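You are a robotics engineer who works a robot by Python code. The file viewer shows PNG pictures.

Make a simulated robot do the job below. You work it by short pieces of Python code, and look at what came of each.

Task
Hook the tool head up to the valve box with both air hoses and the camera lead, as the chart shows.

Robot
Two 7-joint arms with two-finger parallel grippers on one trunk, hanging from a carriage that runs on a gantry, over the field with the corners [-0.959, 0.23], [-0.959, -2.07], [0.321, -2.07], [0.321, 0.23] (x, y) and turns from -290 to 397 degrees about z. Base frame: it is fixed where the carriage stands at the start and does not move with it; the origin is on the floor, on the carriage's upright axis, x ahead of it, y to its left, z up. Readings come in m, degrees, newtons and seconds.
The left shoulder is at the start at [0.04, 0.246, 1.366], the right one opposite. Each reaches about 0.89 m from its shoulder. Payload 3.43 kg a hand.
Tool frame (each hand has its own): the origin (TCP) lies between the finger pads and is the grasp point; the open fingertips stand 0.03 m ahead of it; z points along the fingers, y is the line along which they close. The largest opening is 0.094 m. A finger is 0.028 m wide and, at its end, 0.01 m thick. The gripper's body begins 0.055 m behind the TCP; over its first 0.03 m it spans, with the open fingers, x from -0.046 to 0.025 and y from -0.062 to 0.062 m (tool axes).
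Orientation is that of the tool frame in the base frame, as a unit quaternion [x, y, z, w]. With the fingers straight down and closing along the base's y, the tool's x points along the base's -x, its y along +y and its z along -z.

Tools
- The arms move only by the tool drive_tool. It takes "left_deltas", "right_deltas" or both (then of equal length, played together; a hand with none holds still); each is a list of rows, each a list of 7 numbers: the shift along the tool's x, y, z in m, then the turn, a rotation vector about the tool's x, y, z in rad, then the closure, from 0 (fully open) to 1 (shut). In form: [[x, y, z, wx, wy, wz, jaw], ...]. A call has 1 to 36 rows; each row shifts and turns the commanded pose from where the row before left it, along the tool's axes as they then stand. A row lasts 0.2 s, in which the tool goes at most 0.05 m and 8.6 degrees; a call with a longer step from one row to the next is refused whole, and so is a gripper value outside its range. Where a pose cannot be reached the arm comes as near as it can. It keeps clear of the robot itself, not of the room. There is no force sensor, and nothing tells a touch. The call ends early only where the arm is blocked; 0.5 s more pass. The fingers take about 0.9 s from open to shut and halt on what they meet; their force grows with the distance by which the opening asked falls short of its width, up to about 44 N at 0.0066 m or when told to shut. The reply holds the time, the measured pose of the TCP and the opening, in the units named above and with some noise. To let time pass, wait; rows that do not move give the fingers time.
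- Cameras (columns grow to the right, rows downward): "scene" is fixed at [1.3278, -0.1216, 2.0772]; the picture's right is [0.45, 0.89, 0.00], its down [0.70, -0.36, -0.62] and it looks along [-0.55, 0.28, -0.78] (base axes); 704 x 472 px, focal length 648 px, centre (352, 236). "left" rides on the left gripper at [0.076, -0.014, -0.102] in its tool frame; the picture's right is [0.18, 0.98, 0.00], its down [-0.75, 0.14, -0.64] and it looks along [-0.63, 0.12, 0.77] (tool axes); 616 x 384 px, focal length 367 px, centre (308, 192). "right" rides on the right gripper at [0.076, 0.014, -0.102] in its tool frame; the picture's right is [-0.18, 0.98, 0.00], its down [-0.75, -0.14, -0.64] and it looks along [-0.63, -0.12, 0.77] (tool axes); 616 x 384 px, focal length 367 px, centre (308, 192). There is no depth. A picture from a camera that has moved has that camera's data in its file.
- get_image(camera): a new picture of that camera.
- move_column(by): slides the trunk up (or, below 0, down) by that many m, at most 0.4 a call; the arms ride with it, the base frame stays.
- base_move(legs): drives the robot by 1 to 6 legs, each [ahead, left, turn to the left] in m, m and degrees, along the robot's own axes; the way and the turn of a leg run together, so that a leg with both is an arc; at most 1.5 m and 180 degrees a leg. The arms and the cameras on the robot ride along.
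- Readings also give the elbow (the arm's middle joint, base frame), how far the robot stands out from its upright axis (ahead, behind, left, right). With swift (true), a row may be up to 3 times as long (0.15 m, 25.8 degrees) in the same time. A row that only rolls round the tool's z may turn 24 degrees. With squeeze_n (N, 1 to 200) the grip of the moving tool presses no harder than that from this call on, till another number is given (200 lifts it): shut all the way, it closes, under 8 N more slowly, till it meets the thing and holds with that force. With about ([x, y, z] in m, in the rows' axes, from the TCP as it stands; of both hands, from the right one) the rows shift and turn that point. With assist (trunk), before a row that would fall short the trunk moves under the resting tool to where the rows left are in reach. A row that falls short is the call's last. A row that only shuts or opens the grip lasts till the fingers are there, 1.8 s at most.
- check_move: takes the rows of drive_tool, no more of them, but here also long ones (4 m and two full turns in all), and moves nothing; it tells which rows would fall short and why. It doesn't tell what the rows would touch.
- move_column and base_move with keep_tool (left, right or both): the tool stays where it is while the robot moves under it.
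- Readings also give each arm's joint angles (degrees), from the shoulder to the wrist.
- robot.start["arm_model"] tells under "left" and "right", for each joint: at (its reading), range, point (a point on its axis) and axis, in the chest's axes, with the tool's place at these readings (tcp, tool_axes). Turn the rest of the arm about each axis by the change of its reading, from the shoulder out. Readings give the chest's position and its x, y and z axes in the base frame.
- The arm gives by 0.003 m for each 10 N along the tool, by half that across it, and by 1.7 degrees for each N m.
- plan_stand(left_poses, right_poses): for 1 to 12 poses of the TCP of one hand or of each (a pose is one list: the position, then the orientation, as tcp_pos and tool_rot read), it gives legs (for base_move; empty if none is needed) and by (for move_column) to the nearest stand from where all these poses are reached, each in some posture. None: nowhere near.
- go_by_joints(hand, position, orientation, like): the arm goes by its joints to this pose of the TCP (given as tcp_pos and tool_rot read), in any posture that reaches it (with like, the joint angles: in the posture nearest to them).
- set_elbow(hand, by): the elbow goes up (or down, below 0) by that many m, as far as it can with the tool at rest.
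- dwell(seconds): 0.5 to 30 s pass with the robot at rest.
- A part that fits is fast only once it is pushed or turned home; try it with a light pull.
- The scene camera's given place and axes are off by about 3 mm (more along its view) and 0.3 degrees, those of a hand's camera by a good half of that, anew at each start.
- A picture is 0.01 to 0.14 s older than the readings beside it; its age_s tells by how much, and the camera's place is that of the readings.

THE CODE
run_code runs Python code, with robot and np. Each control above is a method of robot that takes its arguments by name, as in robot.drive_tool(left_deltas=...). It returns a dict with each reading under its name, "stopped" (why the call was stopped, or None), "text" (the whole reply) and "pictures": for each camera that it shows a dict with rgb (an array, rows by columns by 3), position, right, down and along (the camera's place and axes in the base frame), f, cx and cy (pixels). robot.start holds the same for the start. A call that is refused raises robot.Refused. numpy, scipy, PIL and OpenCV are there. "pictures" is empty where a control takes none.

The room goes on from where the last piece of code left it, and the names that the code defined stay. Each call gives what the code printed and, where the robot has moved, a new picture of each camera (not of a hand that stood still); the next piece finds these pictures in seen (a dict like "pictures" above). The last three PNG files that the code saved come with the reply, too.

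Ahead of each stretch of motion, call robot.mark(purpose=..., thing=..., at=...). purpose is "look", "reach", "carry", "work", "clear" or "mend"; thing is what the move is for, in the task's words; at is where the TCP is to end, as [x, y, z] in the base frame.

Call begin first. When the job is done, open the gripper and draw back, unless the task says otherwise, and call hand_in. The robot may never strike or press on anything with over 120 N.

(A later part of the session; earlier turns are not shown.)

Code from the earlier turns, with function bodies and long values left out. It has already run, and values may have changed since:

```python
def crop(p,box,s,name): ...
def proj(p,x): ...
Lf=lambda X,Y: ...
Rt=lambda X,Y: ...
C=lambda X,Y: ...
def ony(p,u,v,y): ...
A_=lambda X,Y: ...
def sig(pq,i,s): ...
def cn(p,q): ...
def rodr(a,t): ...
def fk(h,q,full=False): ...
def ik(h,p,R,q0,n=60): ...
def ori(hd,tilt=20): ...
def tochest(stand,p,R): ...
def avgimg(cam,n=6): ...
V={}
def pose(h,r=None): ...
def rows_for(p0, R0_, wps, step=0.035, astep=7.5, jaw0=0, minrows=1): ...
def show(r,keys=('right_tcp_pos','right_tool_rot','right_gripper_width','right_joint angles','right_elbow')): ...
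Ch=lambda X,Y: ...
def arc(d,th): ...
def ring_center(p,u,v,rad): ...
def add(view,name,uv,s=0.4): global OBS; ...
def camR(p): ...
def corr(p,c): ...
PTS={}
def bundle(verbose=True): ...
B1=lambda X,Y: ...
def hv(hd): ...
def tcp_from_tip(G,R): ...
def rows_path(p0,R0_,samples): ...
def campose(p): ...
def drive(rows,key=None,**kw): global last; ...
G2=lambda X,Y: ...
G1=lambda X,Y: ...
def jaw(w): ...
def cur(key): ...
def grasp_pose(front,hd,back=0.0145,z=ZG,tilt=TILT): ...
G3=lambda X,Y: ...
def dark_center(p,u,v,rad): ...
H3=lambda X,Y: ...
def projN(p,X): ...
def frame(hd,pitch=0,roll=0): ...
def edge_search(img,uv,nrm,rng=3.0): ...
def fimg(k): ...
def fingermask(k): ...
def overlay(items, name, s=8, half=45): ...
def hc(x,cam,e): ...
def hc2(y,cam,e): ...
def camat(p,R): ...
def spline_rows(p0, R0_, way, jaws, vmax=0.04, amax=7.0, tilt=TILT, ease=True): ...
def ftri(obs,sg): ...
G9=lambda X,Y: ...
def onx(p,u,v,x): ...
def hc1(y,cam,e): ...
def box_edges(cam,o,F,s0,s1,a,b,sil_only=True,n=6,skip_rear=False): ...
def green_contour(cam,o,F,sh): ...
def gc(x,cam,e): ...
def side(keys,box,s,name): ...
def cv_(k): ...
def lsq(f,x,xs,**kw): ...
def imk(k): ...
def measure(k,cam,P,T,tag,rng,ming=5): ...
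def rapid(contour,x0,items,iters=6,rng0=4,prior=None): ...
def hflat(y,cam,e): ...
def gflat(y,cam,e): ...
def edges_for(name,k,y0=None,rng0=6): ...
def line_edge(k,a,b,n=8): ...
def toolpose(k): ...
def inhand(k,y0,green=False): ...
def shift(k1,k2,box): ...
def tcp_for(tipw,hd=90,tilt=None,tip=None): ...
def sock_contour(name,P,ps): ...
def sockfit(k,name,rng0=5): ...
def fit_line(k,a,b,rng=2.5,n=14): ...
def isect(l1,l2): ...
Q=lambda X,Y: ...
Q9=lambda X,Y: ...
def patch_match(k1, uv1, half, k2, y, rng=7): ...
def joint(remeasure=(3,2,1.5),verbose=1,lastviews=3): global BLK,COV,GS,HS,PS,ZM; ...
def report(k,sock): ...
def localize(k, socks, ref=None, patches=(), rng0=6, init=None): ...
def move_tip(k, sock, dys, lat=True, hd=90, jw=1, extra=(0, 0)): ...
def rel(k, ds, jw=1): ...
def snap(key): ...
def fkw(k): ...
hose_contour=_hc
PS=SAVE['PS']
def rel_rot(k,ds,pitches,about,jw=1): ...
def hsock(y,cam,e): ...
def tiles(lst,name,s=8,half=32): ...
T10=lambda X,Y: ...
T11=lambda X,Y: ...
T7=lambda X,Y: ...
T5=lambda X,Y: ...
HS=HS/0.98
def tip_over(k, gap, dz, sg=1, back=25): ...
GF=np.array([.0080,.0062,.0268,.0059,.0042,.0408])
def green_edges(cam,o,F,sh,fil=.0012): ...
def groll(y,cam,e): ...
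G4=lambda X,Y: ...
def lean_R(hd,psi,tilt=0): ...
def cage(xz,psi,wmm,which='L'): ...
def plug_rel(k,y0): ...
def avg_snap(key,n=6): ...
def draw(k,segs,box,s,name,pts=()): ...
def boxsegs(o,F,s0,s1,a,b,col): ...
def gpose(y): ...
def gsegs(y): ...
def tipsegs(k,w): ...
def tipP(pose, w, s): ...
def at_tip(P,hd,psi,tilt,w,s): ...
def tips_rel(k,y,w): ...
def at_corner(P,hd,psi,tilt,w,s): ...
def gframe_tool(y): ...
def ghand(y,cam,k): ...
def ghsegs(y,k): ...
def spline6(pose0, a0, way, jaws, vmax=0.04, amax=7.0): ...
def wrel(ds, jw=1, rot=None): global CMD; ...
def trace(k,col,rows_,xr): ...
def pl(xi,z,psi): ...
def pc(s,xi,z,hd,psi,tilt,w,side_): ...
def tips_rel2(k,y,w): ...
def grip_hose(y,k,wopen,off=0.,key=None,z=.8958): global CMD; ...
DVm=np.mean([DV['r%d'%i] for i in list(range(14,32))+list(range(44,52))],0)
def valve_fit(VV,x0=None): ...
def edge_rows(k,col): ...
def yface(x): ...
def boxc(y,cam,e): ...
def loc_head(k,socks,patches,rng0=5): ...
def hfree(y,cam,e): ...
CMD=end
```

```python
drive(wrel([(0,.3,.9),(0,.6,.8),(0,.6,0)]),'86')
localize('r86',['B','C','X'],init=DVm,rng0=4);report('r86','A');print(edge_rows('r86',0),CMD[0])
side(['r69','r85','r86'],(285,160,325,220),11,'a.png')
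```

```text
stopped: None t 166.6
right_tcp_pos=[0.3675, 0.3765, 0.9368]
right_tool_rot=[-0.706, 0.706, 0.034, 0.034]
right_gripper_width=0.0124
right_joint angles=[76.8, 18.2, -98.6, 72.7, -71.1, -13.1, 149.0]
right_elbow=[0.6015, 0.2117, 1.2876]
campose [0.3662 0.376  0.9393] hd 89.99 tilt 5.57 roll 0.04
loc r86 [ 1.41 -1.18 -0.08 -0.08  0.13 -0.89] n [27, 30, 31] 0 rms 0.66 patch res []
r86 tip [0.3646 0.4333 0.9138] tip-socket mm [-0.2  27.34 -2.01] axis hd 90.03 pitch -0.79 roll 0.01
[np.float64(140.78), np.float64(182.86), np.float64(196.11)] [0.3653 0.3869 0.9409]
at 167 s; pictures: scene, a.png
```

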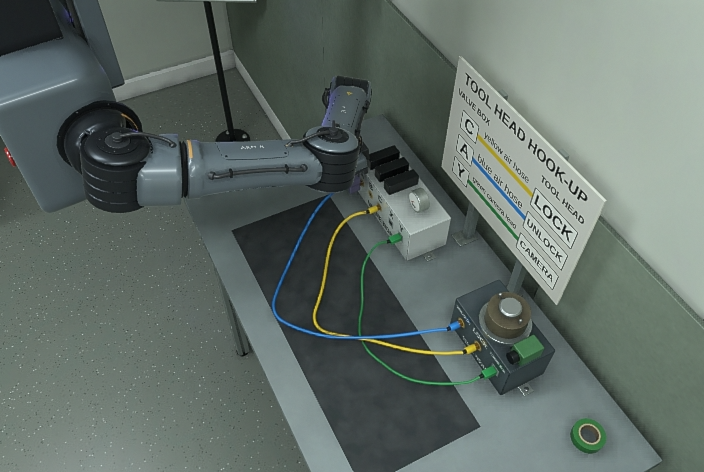

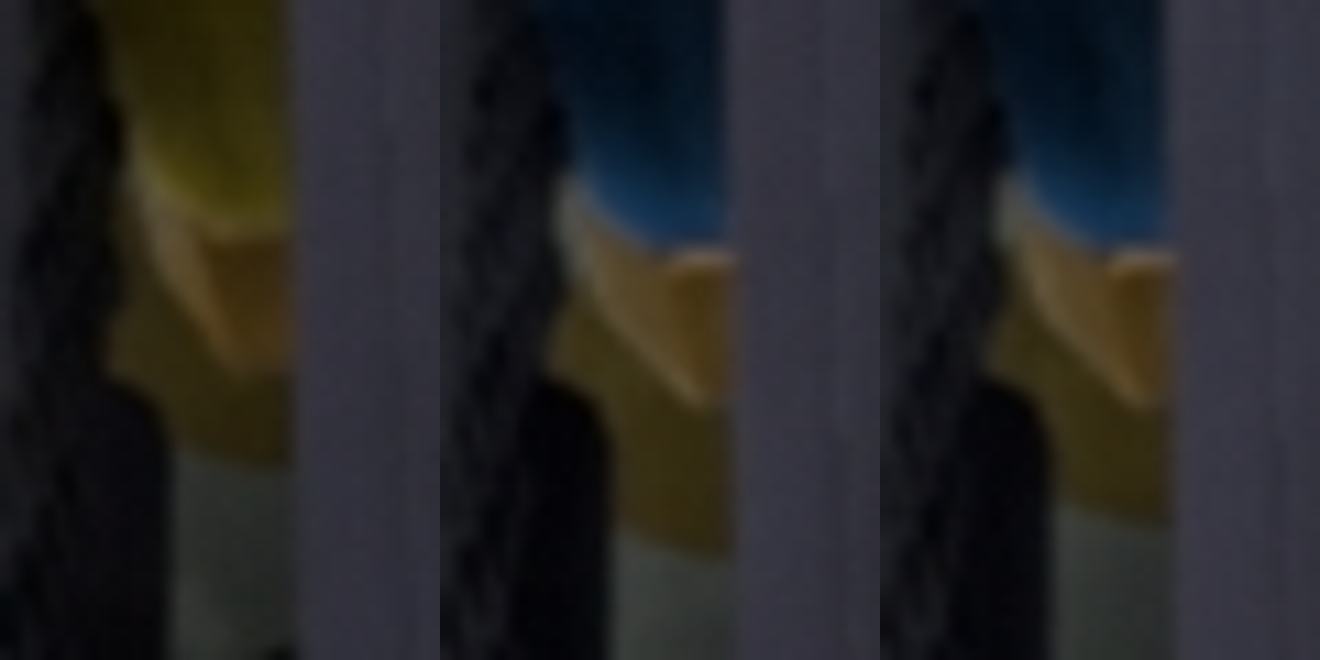

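```python
drive(wrel([(0,1.2,.4),(0,1.3,.3)],rot=[(.35,0,0),(.35,0,0)]),'87')
localize('r87',['B','C','X'],init=DVm,rng0=4);report('r87','A');print(edge_rows('r87',0),CMD[0])
side(['r69','r86','r87'],(285,160,325,220),11,'a.png')
```

```text
stopped: None t 167.1
right_tcp_pos=[0.3663, 0.3773, 0.9369]
right_tool_rot=[0.708, -0.704, -0.035, -0.037]
right_gripper_width=0.0124
right_joint angles=[76.8, 18.0, -98.8, 72.4, -71.0, -13.3, 148.7]
right_elbow=[0.5991, 0.2139, 1.2863]
campose [0.3659 0.3768 0.9381] hd 90.17 tilt 5.85 roll -0.17
loc r87 [ 1.   -0.35 -0.34 -0.32  0.03 -1.08] n [28, 30, 30] 0 rms 0.71 patch res []
r87 tip [0.3647 0.4346 0.9137] tip-socket mm [-0.09 28.6  -2.16] axis hd 90.21 pitch -0.5 roll -0.22
[np.float64(140.67), np.float64(182.19), np.float64(196.12)] [0.3653 0.3891 0.9409]
at 167 s; pictures: scene, a.png
```

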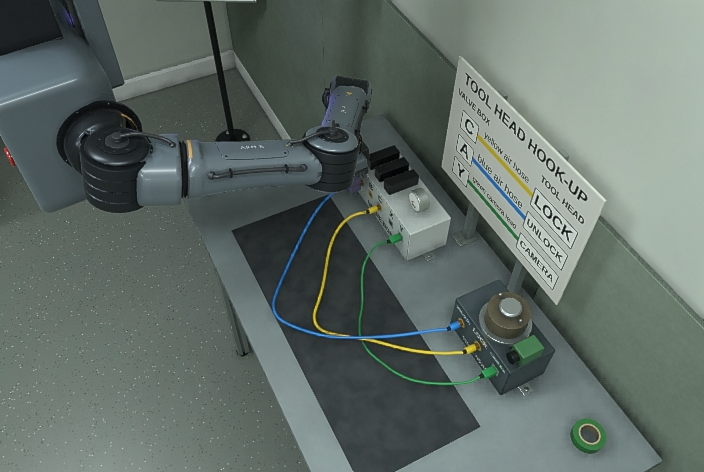

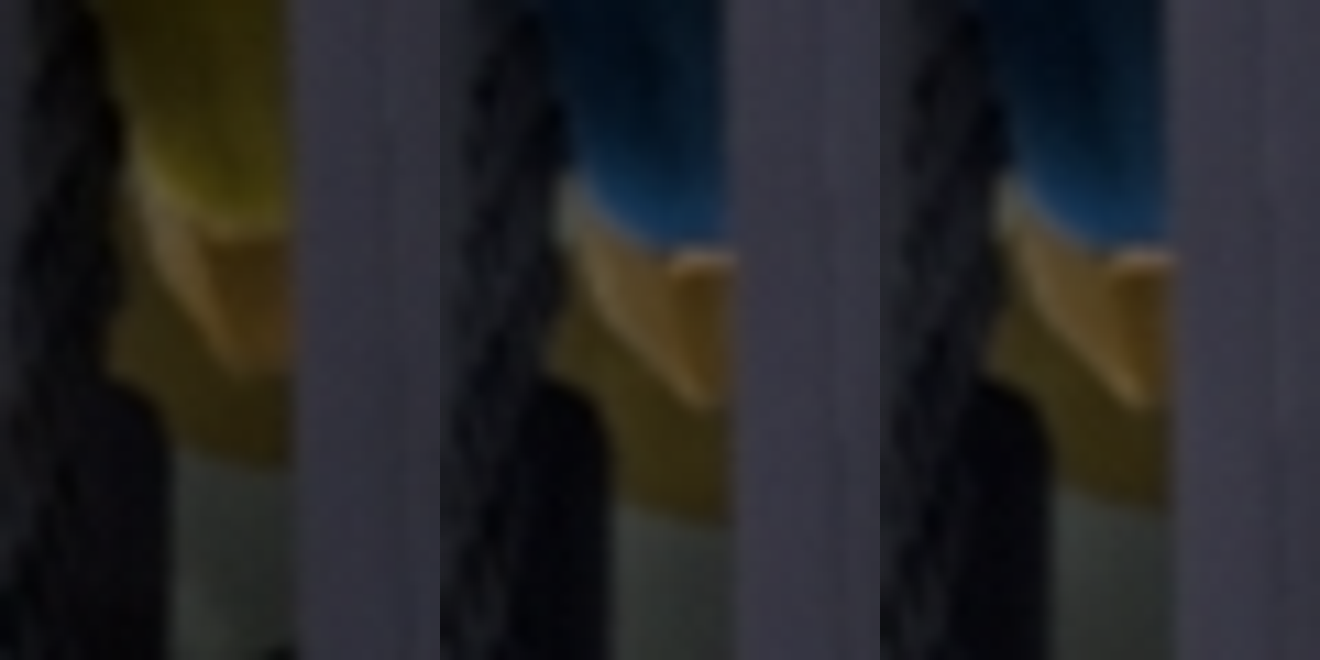

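```python
drive(wrel([(0,1.1,.2),(0,1.1,.2)],rot=[(.2,0,0),(.2,0,0)]),'88')
localize('r88',['B','C','X'],init=DVm,rng0=4);report('r88','A');print(edge_rows('r88',0),CMD[0],shift('r87','r88',(198,185,228,230)))
side(['r69','r87','r88'],(285,160,325,220),11,'a.png')
```

```text
stopped: None t 167.7
right_tcp_pos=[0.3664, 0.3775, 0.9368]
right_tool_rot=[0.708, -0.705, -0.037, -0.037]
right_gripper_width=0.0124
right_joint angles=[76.8, 18.2, -98.7, 72.6, -70.8, -13.5, 148.7]
right_elbow=[0.5993, 0.2173, 1.2881]
campose [0.3674 0.3756 0.9385] hd 90.13 tilt 5.98 roll -0.02
loc r88 [ 2.65  0.04  0.49 -0.77  0.66 -0.86] n [28, 30, 30] 0 rms 0.71 patch res []
r88 tip [0.3647 0.4347 0.914 ] tip-socket mm [-0.18 28.68 -1.88] axis hd 90.19 pitch -0.34 roll -0.03
[np.float64(140.23), np.float64(182.85), np.float64(195.88)] [0.3653 0.3912 0.9409] [-0.1  -0.12]
at 168 s; pictures: scene, a.png
```

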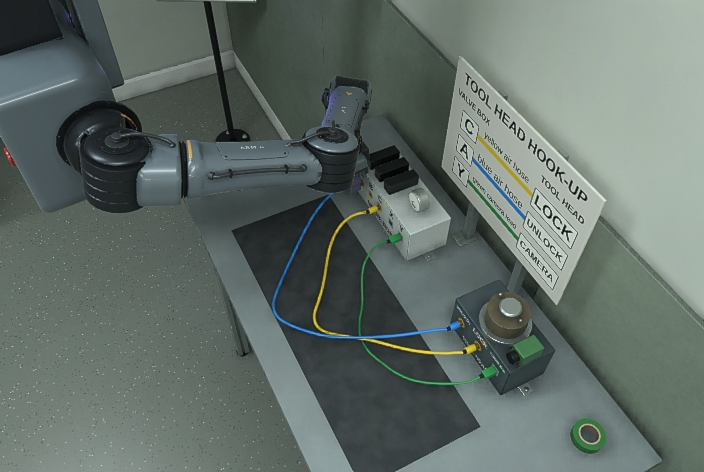

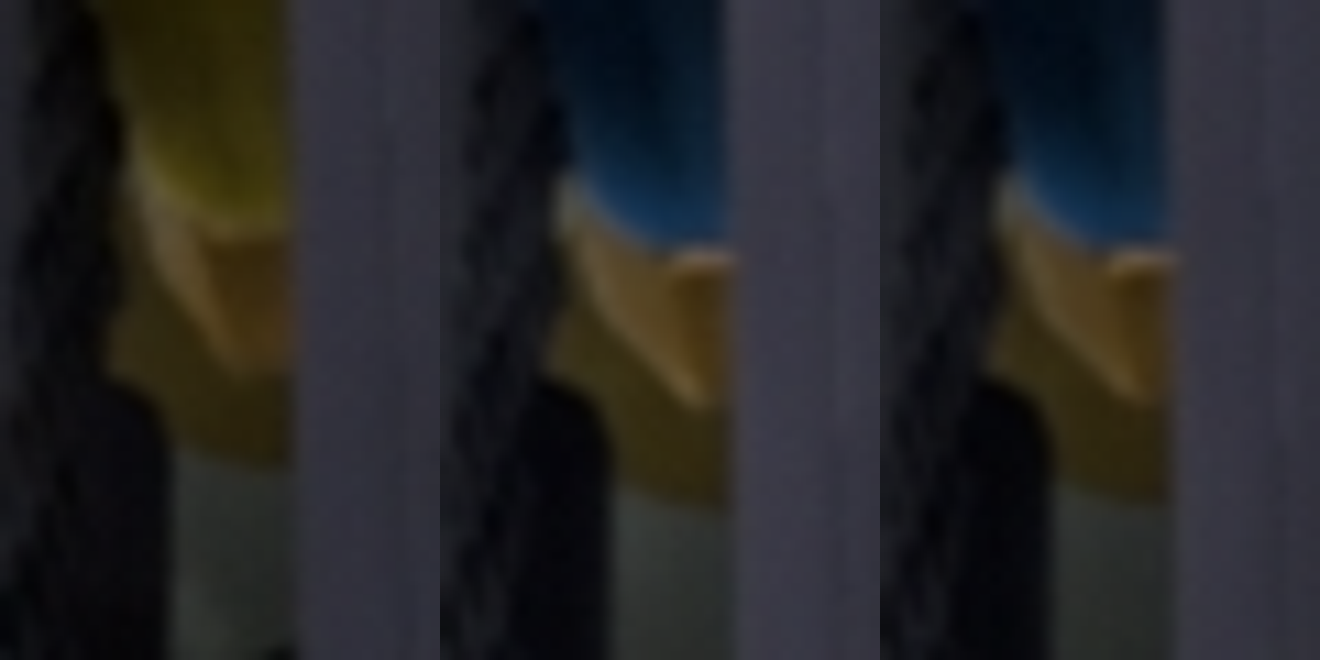

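```python
avg_snap('88a',10)
def cross(pr,a,b,lo,hi):
    # sub-pixel row where the colour passes halfway from mean(lo rows) to mean(hi rows)
    A=pr[lo[0]:lo[1]].mean(0);B=pr[hi[0]:hi[1]].mean(0);t=((pr[a:b]-A)@(B-A))/((B-A)@(B-A));return a+(1-np.clip(t,-.2,1.2)).sum()
res={}
for k in ['r28','r29','r30','r68','r69','r70','r77','r78','r79','r84','r85','r86','r87','r88','r88a']:
    im=V[k]['rgb'].astype(float)
    p1=im[:,301:306].mean(1);g=np.linalg.norm(np.diff(p1,axis=0),axis=1);i=133+g[133:144].argmax()+1;e1=cross(p1,i-2,i+2,(i-4,i-2),(i+2,i+3))
    p2=im[:,306:310].mean(1);ch=p2/p2.sum(1,keepdims=True);g=np.linalg.norm(np.diff(ch,axis=0),axis=1);i=176+g[176:186].argmax()+1;e2=cross(p2,i-3,i+3,(i-5,i-3),(i+3,i+5))
    p3=im[:,307:310].mean(1);g=np.linalg.norm(np.diff(p3,axis=0),axis=1);i=199+g[199:214].argmax()+1;e3=cross(p3,i-3,i+3,(i-5,i-3),(i+3,i+5))
    print(k,np.round([e1,e2,e3,e3-e1,e3-e2],2))
side(['r69','r78','r88a'],(280,105,325,215),9,'a.png')
```

```text
pos sd [0. 0. 0.]
r28 [138.46 181.83 202.68  64.22  20.86]
r29 [138.5  180.55 202.39  63.89  21.84]
r30 [138.63 181.96 202.17  63.54  20.21]
r68 [138.7  181.96 202.7   64.    20.74]
r69 [138.53 181.93 202.35  63.82  20.42]
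r70 [138.57 181.73 202.25  63.69  20.52]
r77 [137.4  179.46 204.35  66.95  24.89]
r78 [137.42 179.41 201.93  64.52  22.52]
r79 [137.44 179.3  201.66  64.22  22.36]
r84 [142.23 182.46 207.33  65.1   24.87]
r85 [141.05 182.51 210.49  69.44  27.98]
r86 [141.03 182.62 207.46  66.43  24.83]
r87 [141.07 182.66 206.05  64.98  23.39]
r88 [141.01 182.61 205.59  64.58  22.97]
r88a [141.1  182.59 205.64  64.54  23.05]
at 168 s; pictures: a.png
```

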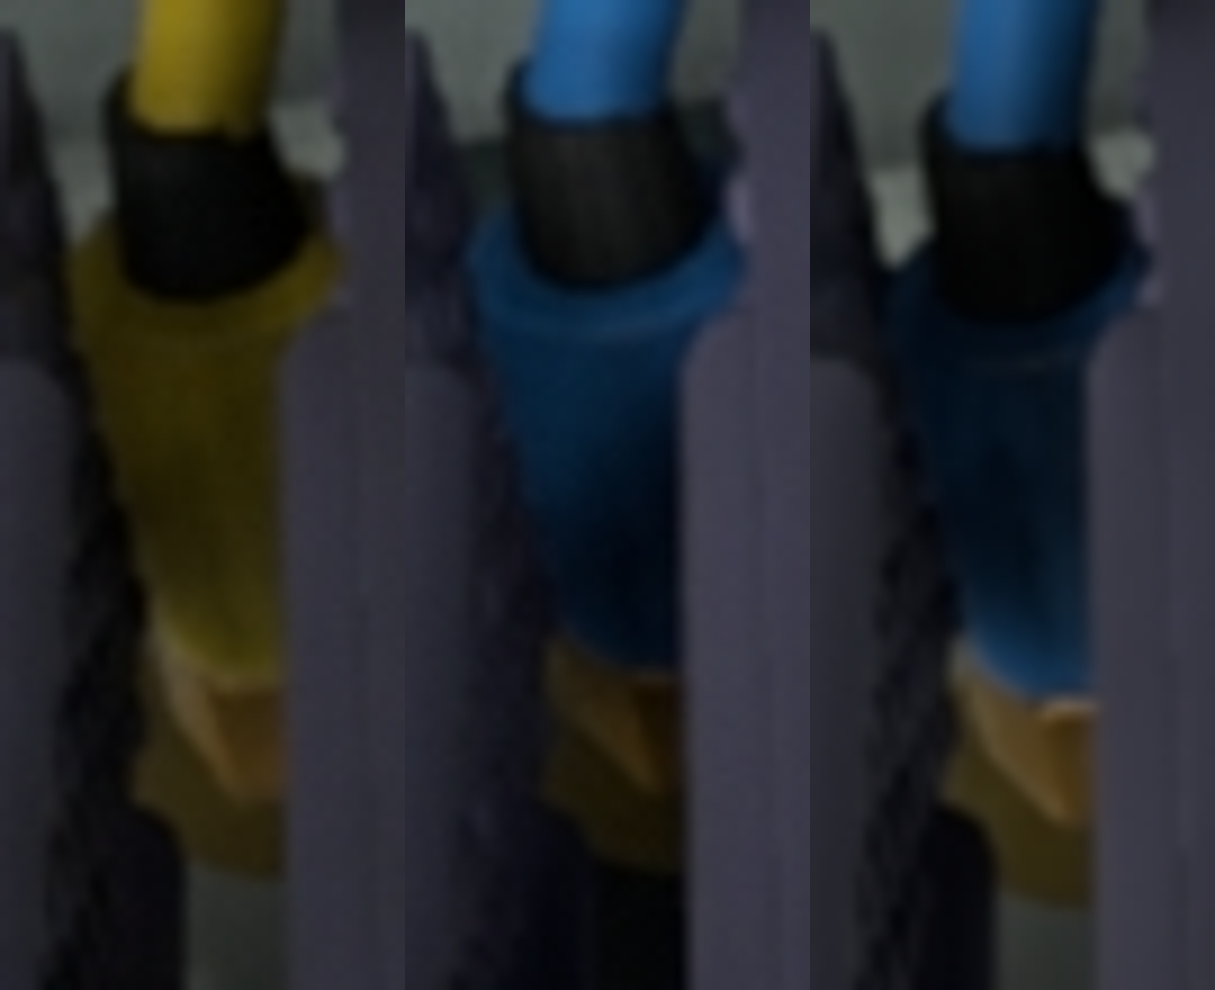

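```python
drive(wrel([(0,-5.5,-1.2),(0,-5.5,-1.2),(0,-3.7,-.9),(0,-2.3,-.3),(0,-1.6,0)],rot=[(-.7,0,0),(-.7,0,0),(-.5,0,0),(-.1,0,0),(0,0,0)]),'89')
localize('r89',['B','C','X'],init=DVm,rng0=4);report('r89','A');print(CMD[0])
def gaps(k):
    im=V[k]['rgb'].astype(float)
    p1=im[:,301:306].mean(1);g=np.linalg.norm(np.diff(p1,axis=0),axis=1);i=133+g[133:144].argmax()+1;e1=cross(p1,i-2,i+2,(i-4,i-2),(i+2,i+3))
    p2=im[:,306:310].mean(1);ch=p2/p2.sum(1,keepdims=True);g=np.linalg.norm(np.diff(ch,axis=0),axis=1);i=176+g[176:186].argmax()+1;e2=cross(p2,i-3,i+3,(i-5,i-3),(i+3,i+5))
    p3=im[:,307:310].mean(1);g=np.linalg.norm(np.diff(p3,axis=0),axis=1);i=199+g[199:214].argmax()+1;e3=cross(p3,i-3,i+3,(i-5,i-3),(i+3,i+5))
    print(k,np.round([e1,e2,e3,e3-e1,e3-e2],2))
avg_snap('89a',8);gaps('r89');gaps('r89a')
side(['r79','r88a','r89a'],(280,105,325,215),9,'a.png')
```

```text
stopped: None t 168.9
right_tcp_pos=[0.3664, 0.3775, 0.937]
right_tool_rot=[-0.706, 0.706, 0.04, 0.038]
right_gripper_width=0.0124
right_joint angles=[77.1, 18.9, -99.8, 74.6, -70.0, -13.4, 150.2]
right_elbow=[0.6028, 0.2129, 1.288]
campose [0.3659 0.3763 0.9383] hd 90.06 tilt 6.42 roll 0.21
loc r89 [ 1.02  0.02 -0.13 -0.47  0.09 -0.28] n [28, 30, 30] 0 rms 0.71 patch res []
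r89 tip [0.3647 0.4347 0.9146] tip-socket mm [-0.15 28.77 -1.27] axis hd 90.08 pitch 0.09 roll 0.2
[0.3653 0.3734 0.9393]
pos sd [0. 0. 0.]
r89 [141.34 182.51 204.8   63.46  22.3 ]
r89a [141.42 182.54 204.83  63.41  22.29]
at 169 s; pictures: scene, left, a.png
```

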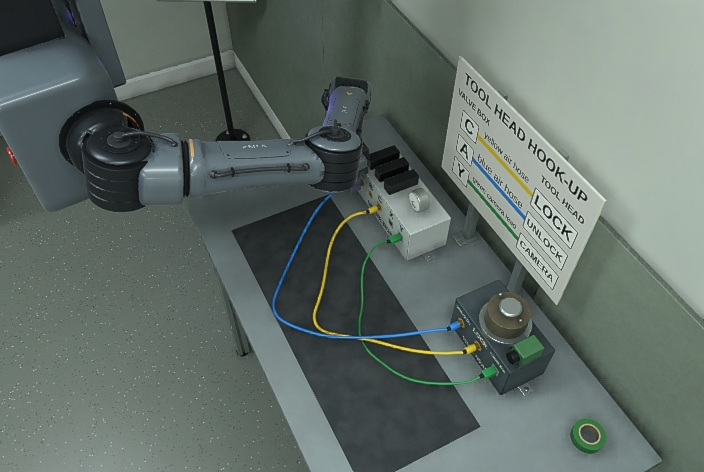

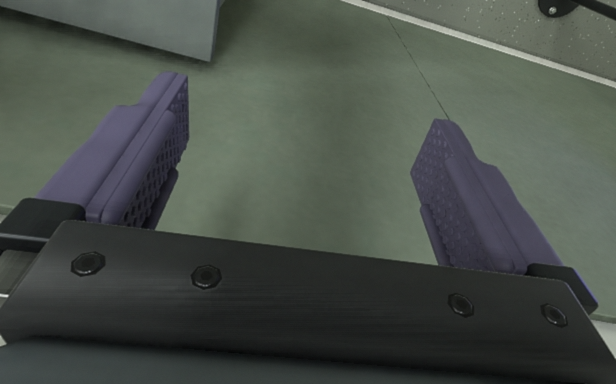

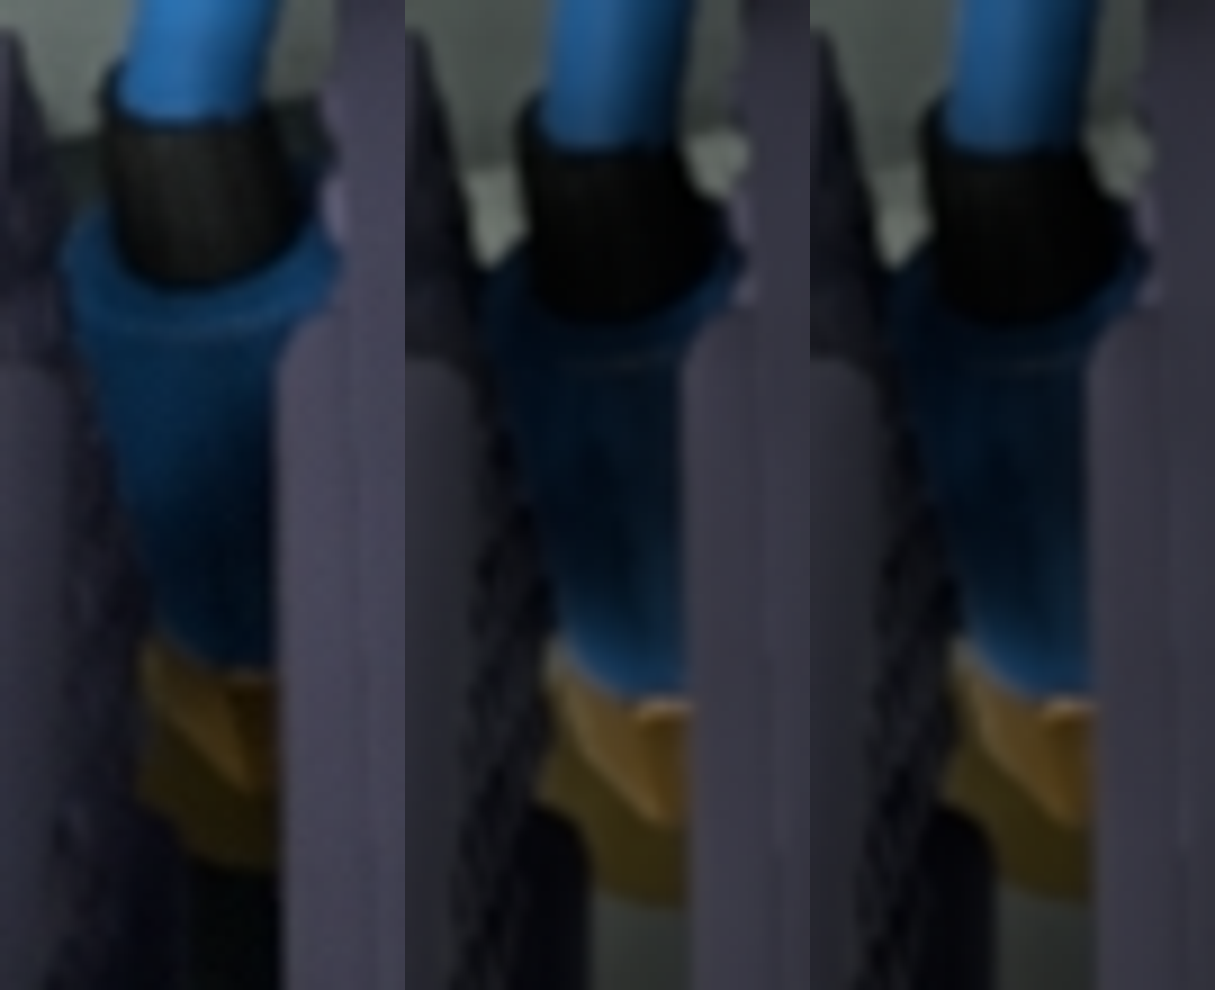

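```python
robot.mark(purpose='clear',thing='blue air hose plug in valve A',at=[.375,.255,1.09])
drive([[0,0,0,0,0,0,jaw(.034)]])
p=CMD[0]
rows,end=spline6(CMD,(90,6.3,0),[(p[0],p[1]-.012,p[2]+.025,90,6.4,0),(p[0]+.003,p[1]-.05,1.01,92,6.4,0),(.375,.255,1.09,96,6.4,0)],[jaw(.034),jaw(.04),0,0])
print(len(rows),robot.check_move(right_deltas=rows)['text'])
drive(rows,'90');CMD=end
avg_snap('90a',8)
ims=[robot.get_image(camera='scene')['pictures']['scene']['rgb'].astype(float) for _ in range(8)];sav=np.mean(ims,0).round().astype(np.uint8)
crop(V['r90a'],(0,0,616,384),2,'a.png');crop(sav,(228,50,620,460),2.8,'b.png')
```

```text
stopped: None t 169.9
right_tcp_pos=[0.365, 0.3734, 0.937]
right_tool_rot=[-0.706, 0.706, 0.04, 0.038]
right_gripper_width=0.0342
right_joint angles=[77.1, 19.0, -99.7, 75.0, -70.0, -13.6, 150.4]
right_elbow=[0.6045, 0.2143, 1.2872]
6 right hand would fall short: row 6 (row 6: joint 5, 7 at its end (1 is at the shoulder); short by 0.021 m and 1.0 degrees; another posture of the arm reaches the last pose; with assist the robot looks for a place from which the rows are in reach)
stopped: None t 171.6
right_tcp_pos=[0.3755, 0.2702, 1.0721]
right_tool_rot=[0.736, -0.675, -0.043, -0.035]
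right_gripper_width=0.0939
right_joint angles=[90.3, 28.6, -95.9, 111.0, -83.4, -8.1, 172.4]
right_elbow=[0.6607, 0.2078, 1.3671]
campose [0.3741 0.27   1.0733] hd 95.0 tilt 6.42 roll 0.34
pos sd [0. 0. 0.]
at 172 s; pictures: scene, right, a.png, b.png
```

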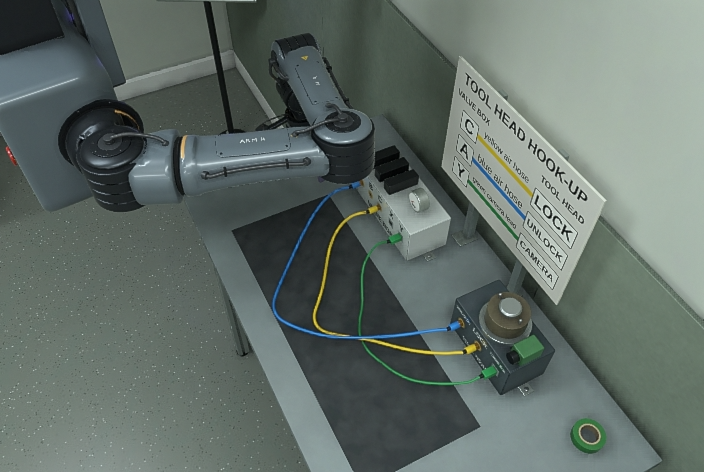

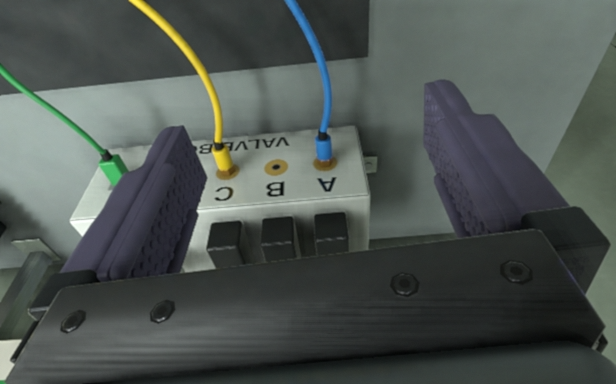

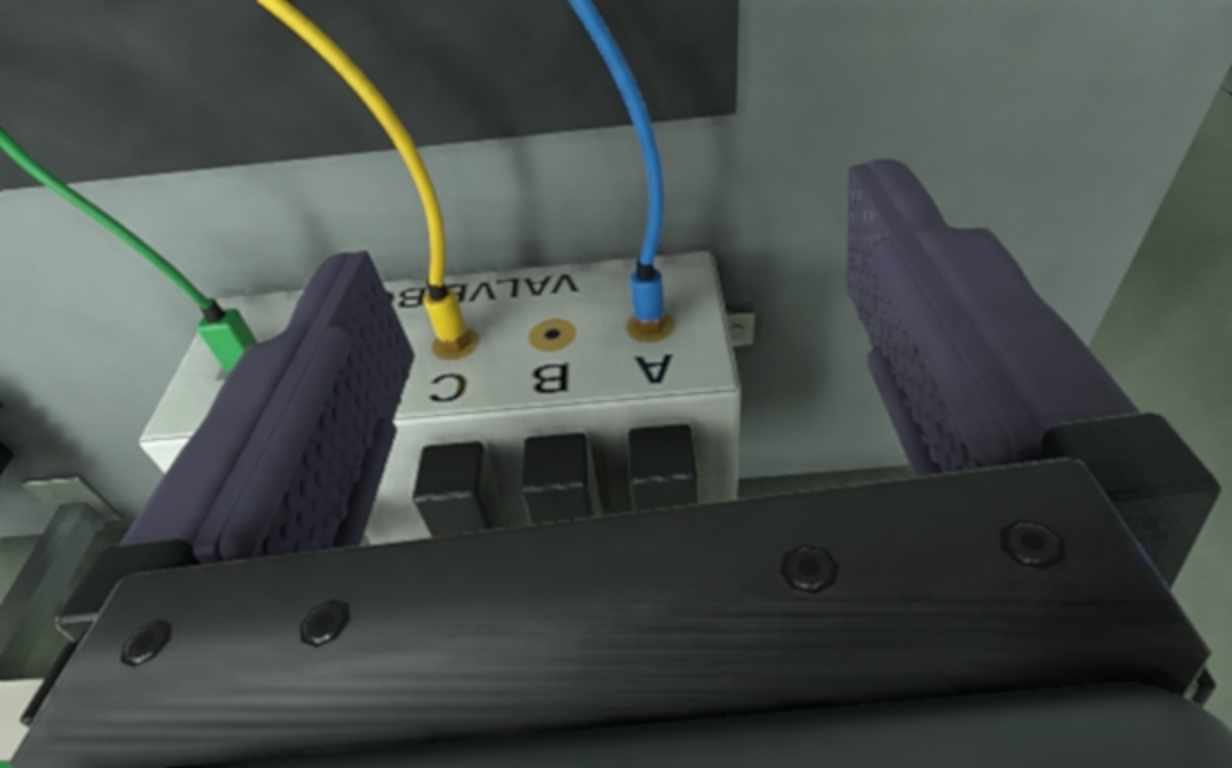

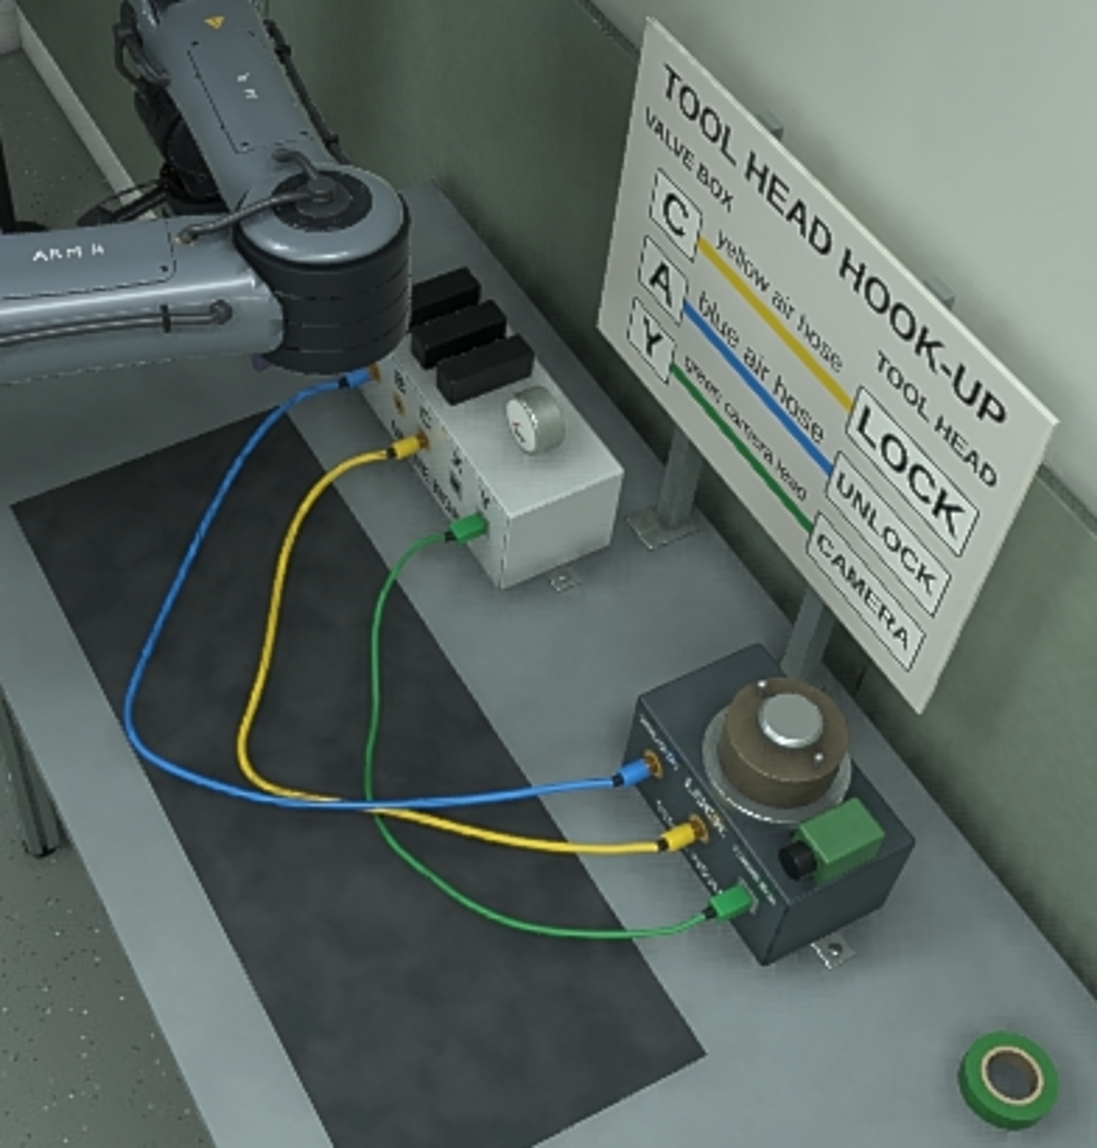

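```python
def seat(k,n,green=False):
    S0=PTS[n]
    if green:
        fn=lambda y,cam,e:(lambda r:(r[0],r[1],r[2]&(r[0][:,1]<S0[1]-.002)))(green_edges(cam,np.array([y[0],y[1],S0[2]]),frame(90),GF));y0=[S0[0],S0[1]-GF[2]]
    else:
        fn=lambda y,cam,e:(lambda r:(r[0],r[1],r[2]&(r[0][:,1]<S0[1]-.004)))(hose_contour(cam,np.array([y[0],y[1],S0[2]]),frame(90),HS));y0=[S0[0],S0[1]-HS[2]]
    fn.xs=np.full(2,1e-3);y,sd,M,e=rapid(fn,y0,[(k,0)],rng0=3)
    print(k,n,'rear face stands out %.1f mm (body+nut %.1f)'%((S0[1]-y[1])*1e3,(GF[2] if green else HS[2])*1e3),'dx %.1f'%((y[0]-S0[0])*1e3),int(M[0][4].sum()),round(e,2))
localize('r90a',['A','B','C'],init=DVm,rng0=4)
seat('r90a','A');seat('r90a','C');seat('r89','C');seat('r90a','Y',1);seat('r70','Y',1);seat('r79','LOCK');seat('r45','LOCK');seat('r79','CAM',1)
V['sfin']=dict(V['s90']);V['sfin']['rgb']=sav
for nm,k,box in(('UN','s80',(448,319,468,332)),('LOCK','s52',(462,342,484,355)),('CAM','s52',(478,364,500,380)),('Y','s63',(386,232,404,245)),('C','s83',(366,204,382,215)),('tape','s0',(566,415,610,456)),('chart','s0',(470,70,590,260))):print(nm,shift(k,'sfin',box))
side(['s0','sfin'],(0,0,704,472),1.2,'a.png');crop(V['r90a'],(190,120,360,210),7,'b.png');crop(sav,(440,300,520,395),10,'c.png')
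```

```text
loc r90a [ 0.99  0.25 -1.04  0.06  0.91 -0.18] n [35, 48, 33] 0 rms 0.6 patch res []
r90a A rear face stands out 27.3 mm (body+nut 27.0) dx 0.1 29 0.38
r90a C rear face stands out 27.4 mm (body+nut 27.0) dx 0.3 28 0.31
r89 C rear face stands out 27.8 mm (body+nut 27.0) dx -0.4 27 0.28
r90a Y rear face stands out 27.7 mm (body+nut 26.8) dx 0.0 16 0.35
r70 Y rear face stands out 27.8 mm (body+nut 26.8) dx -0.5 18 0.56
r79 LOCK rear face stands out 27.5 mm (body+nut 27.0) dx -0.5 28 0.41
r45 LOCK rear face stands out 28.0 mm (body+nut 27.0) dx -0.1 29 0.35
r79 CAM rear face stands out 27.2 mm (body+nut 26.8) dx 0.3 18 0.37
UN [-0.02 -0.06]
LOCK [-0.04 -0.06]
CAM [-0.08 -0.06]
Y [-0.   0.1]
C [ 0.01 -0.01]
tape [ 0. -0.]
chart [-0.  0.]
at 172 s; pictures: a.png, b.png, c.png
```

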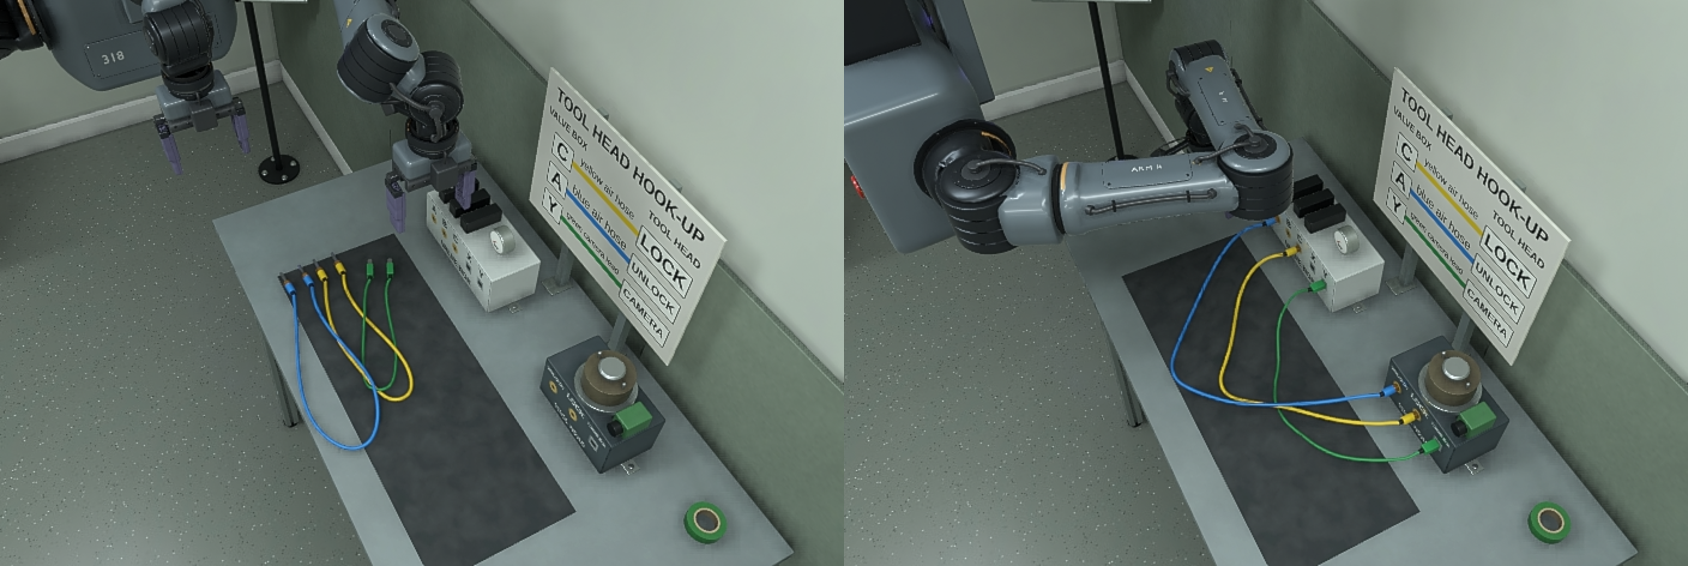

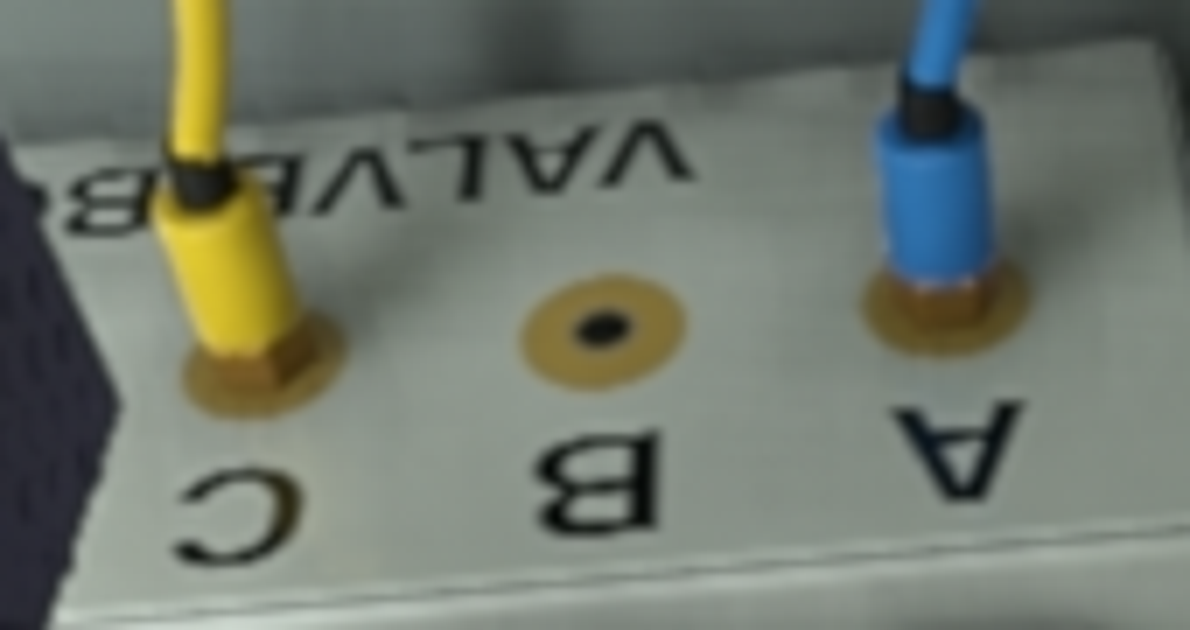

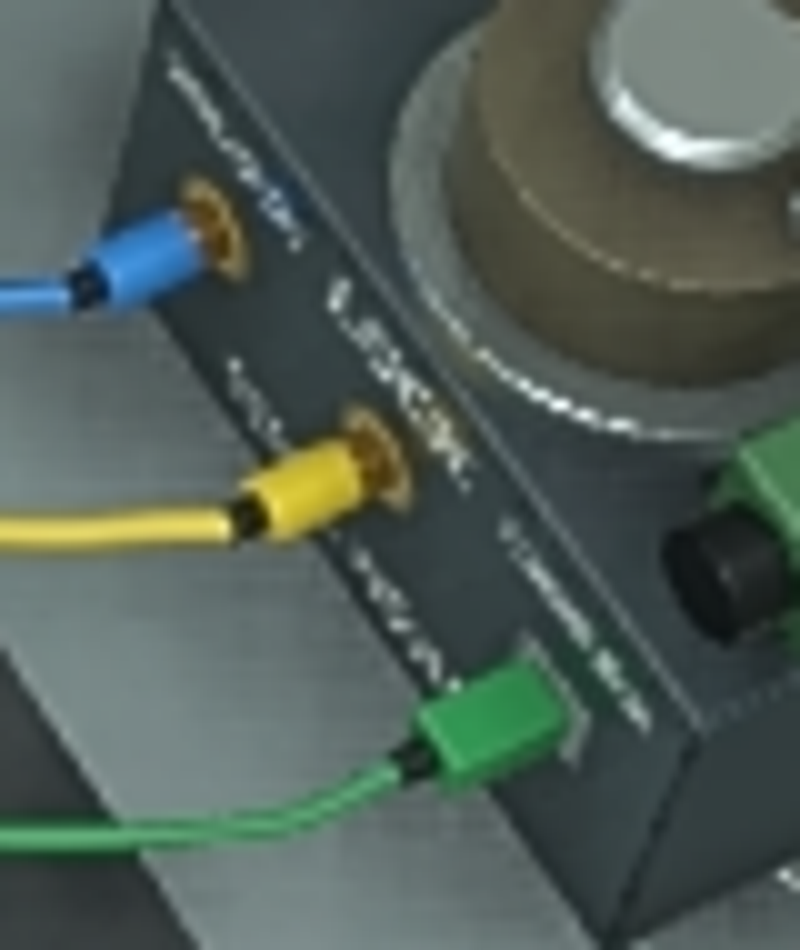

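Request:
hand_in()

```text
Handed in.
```

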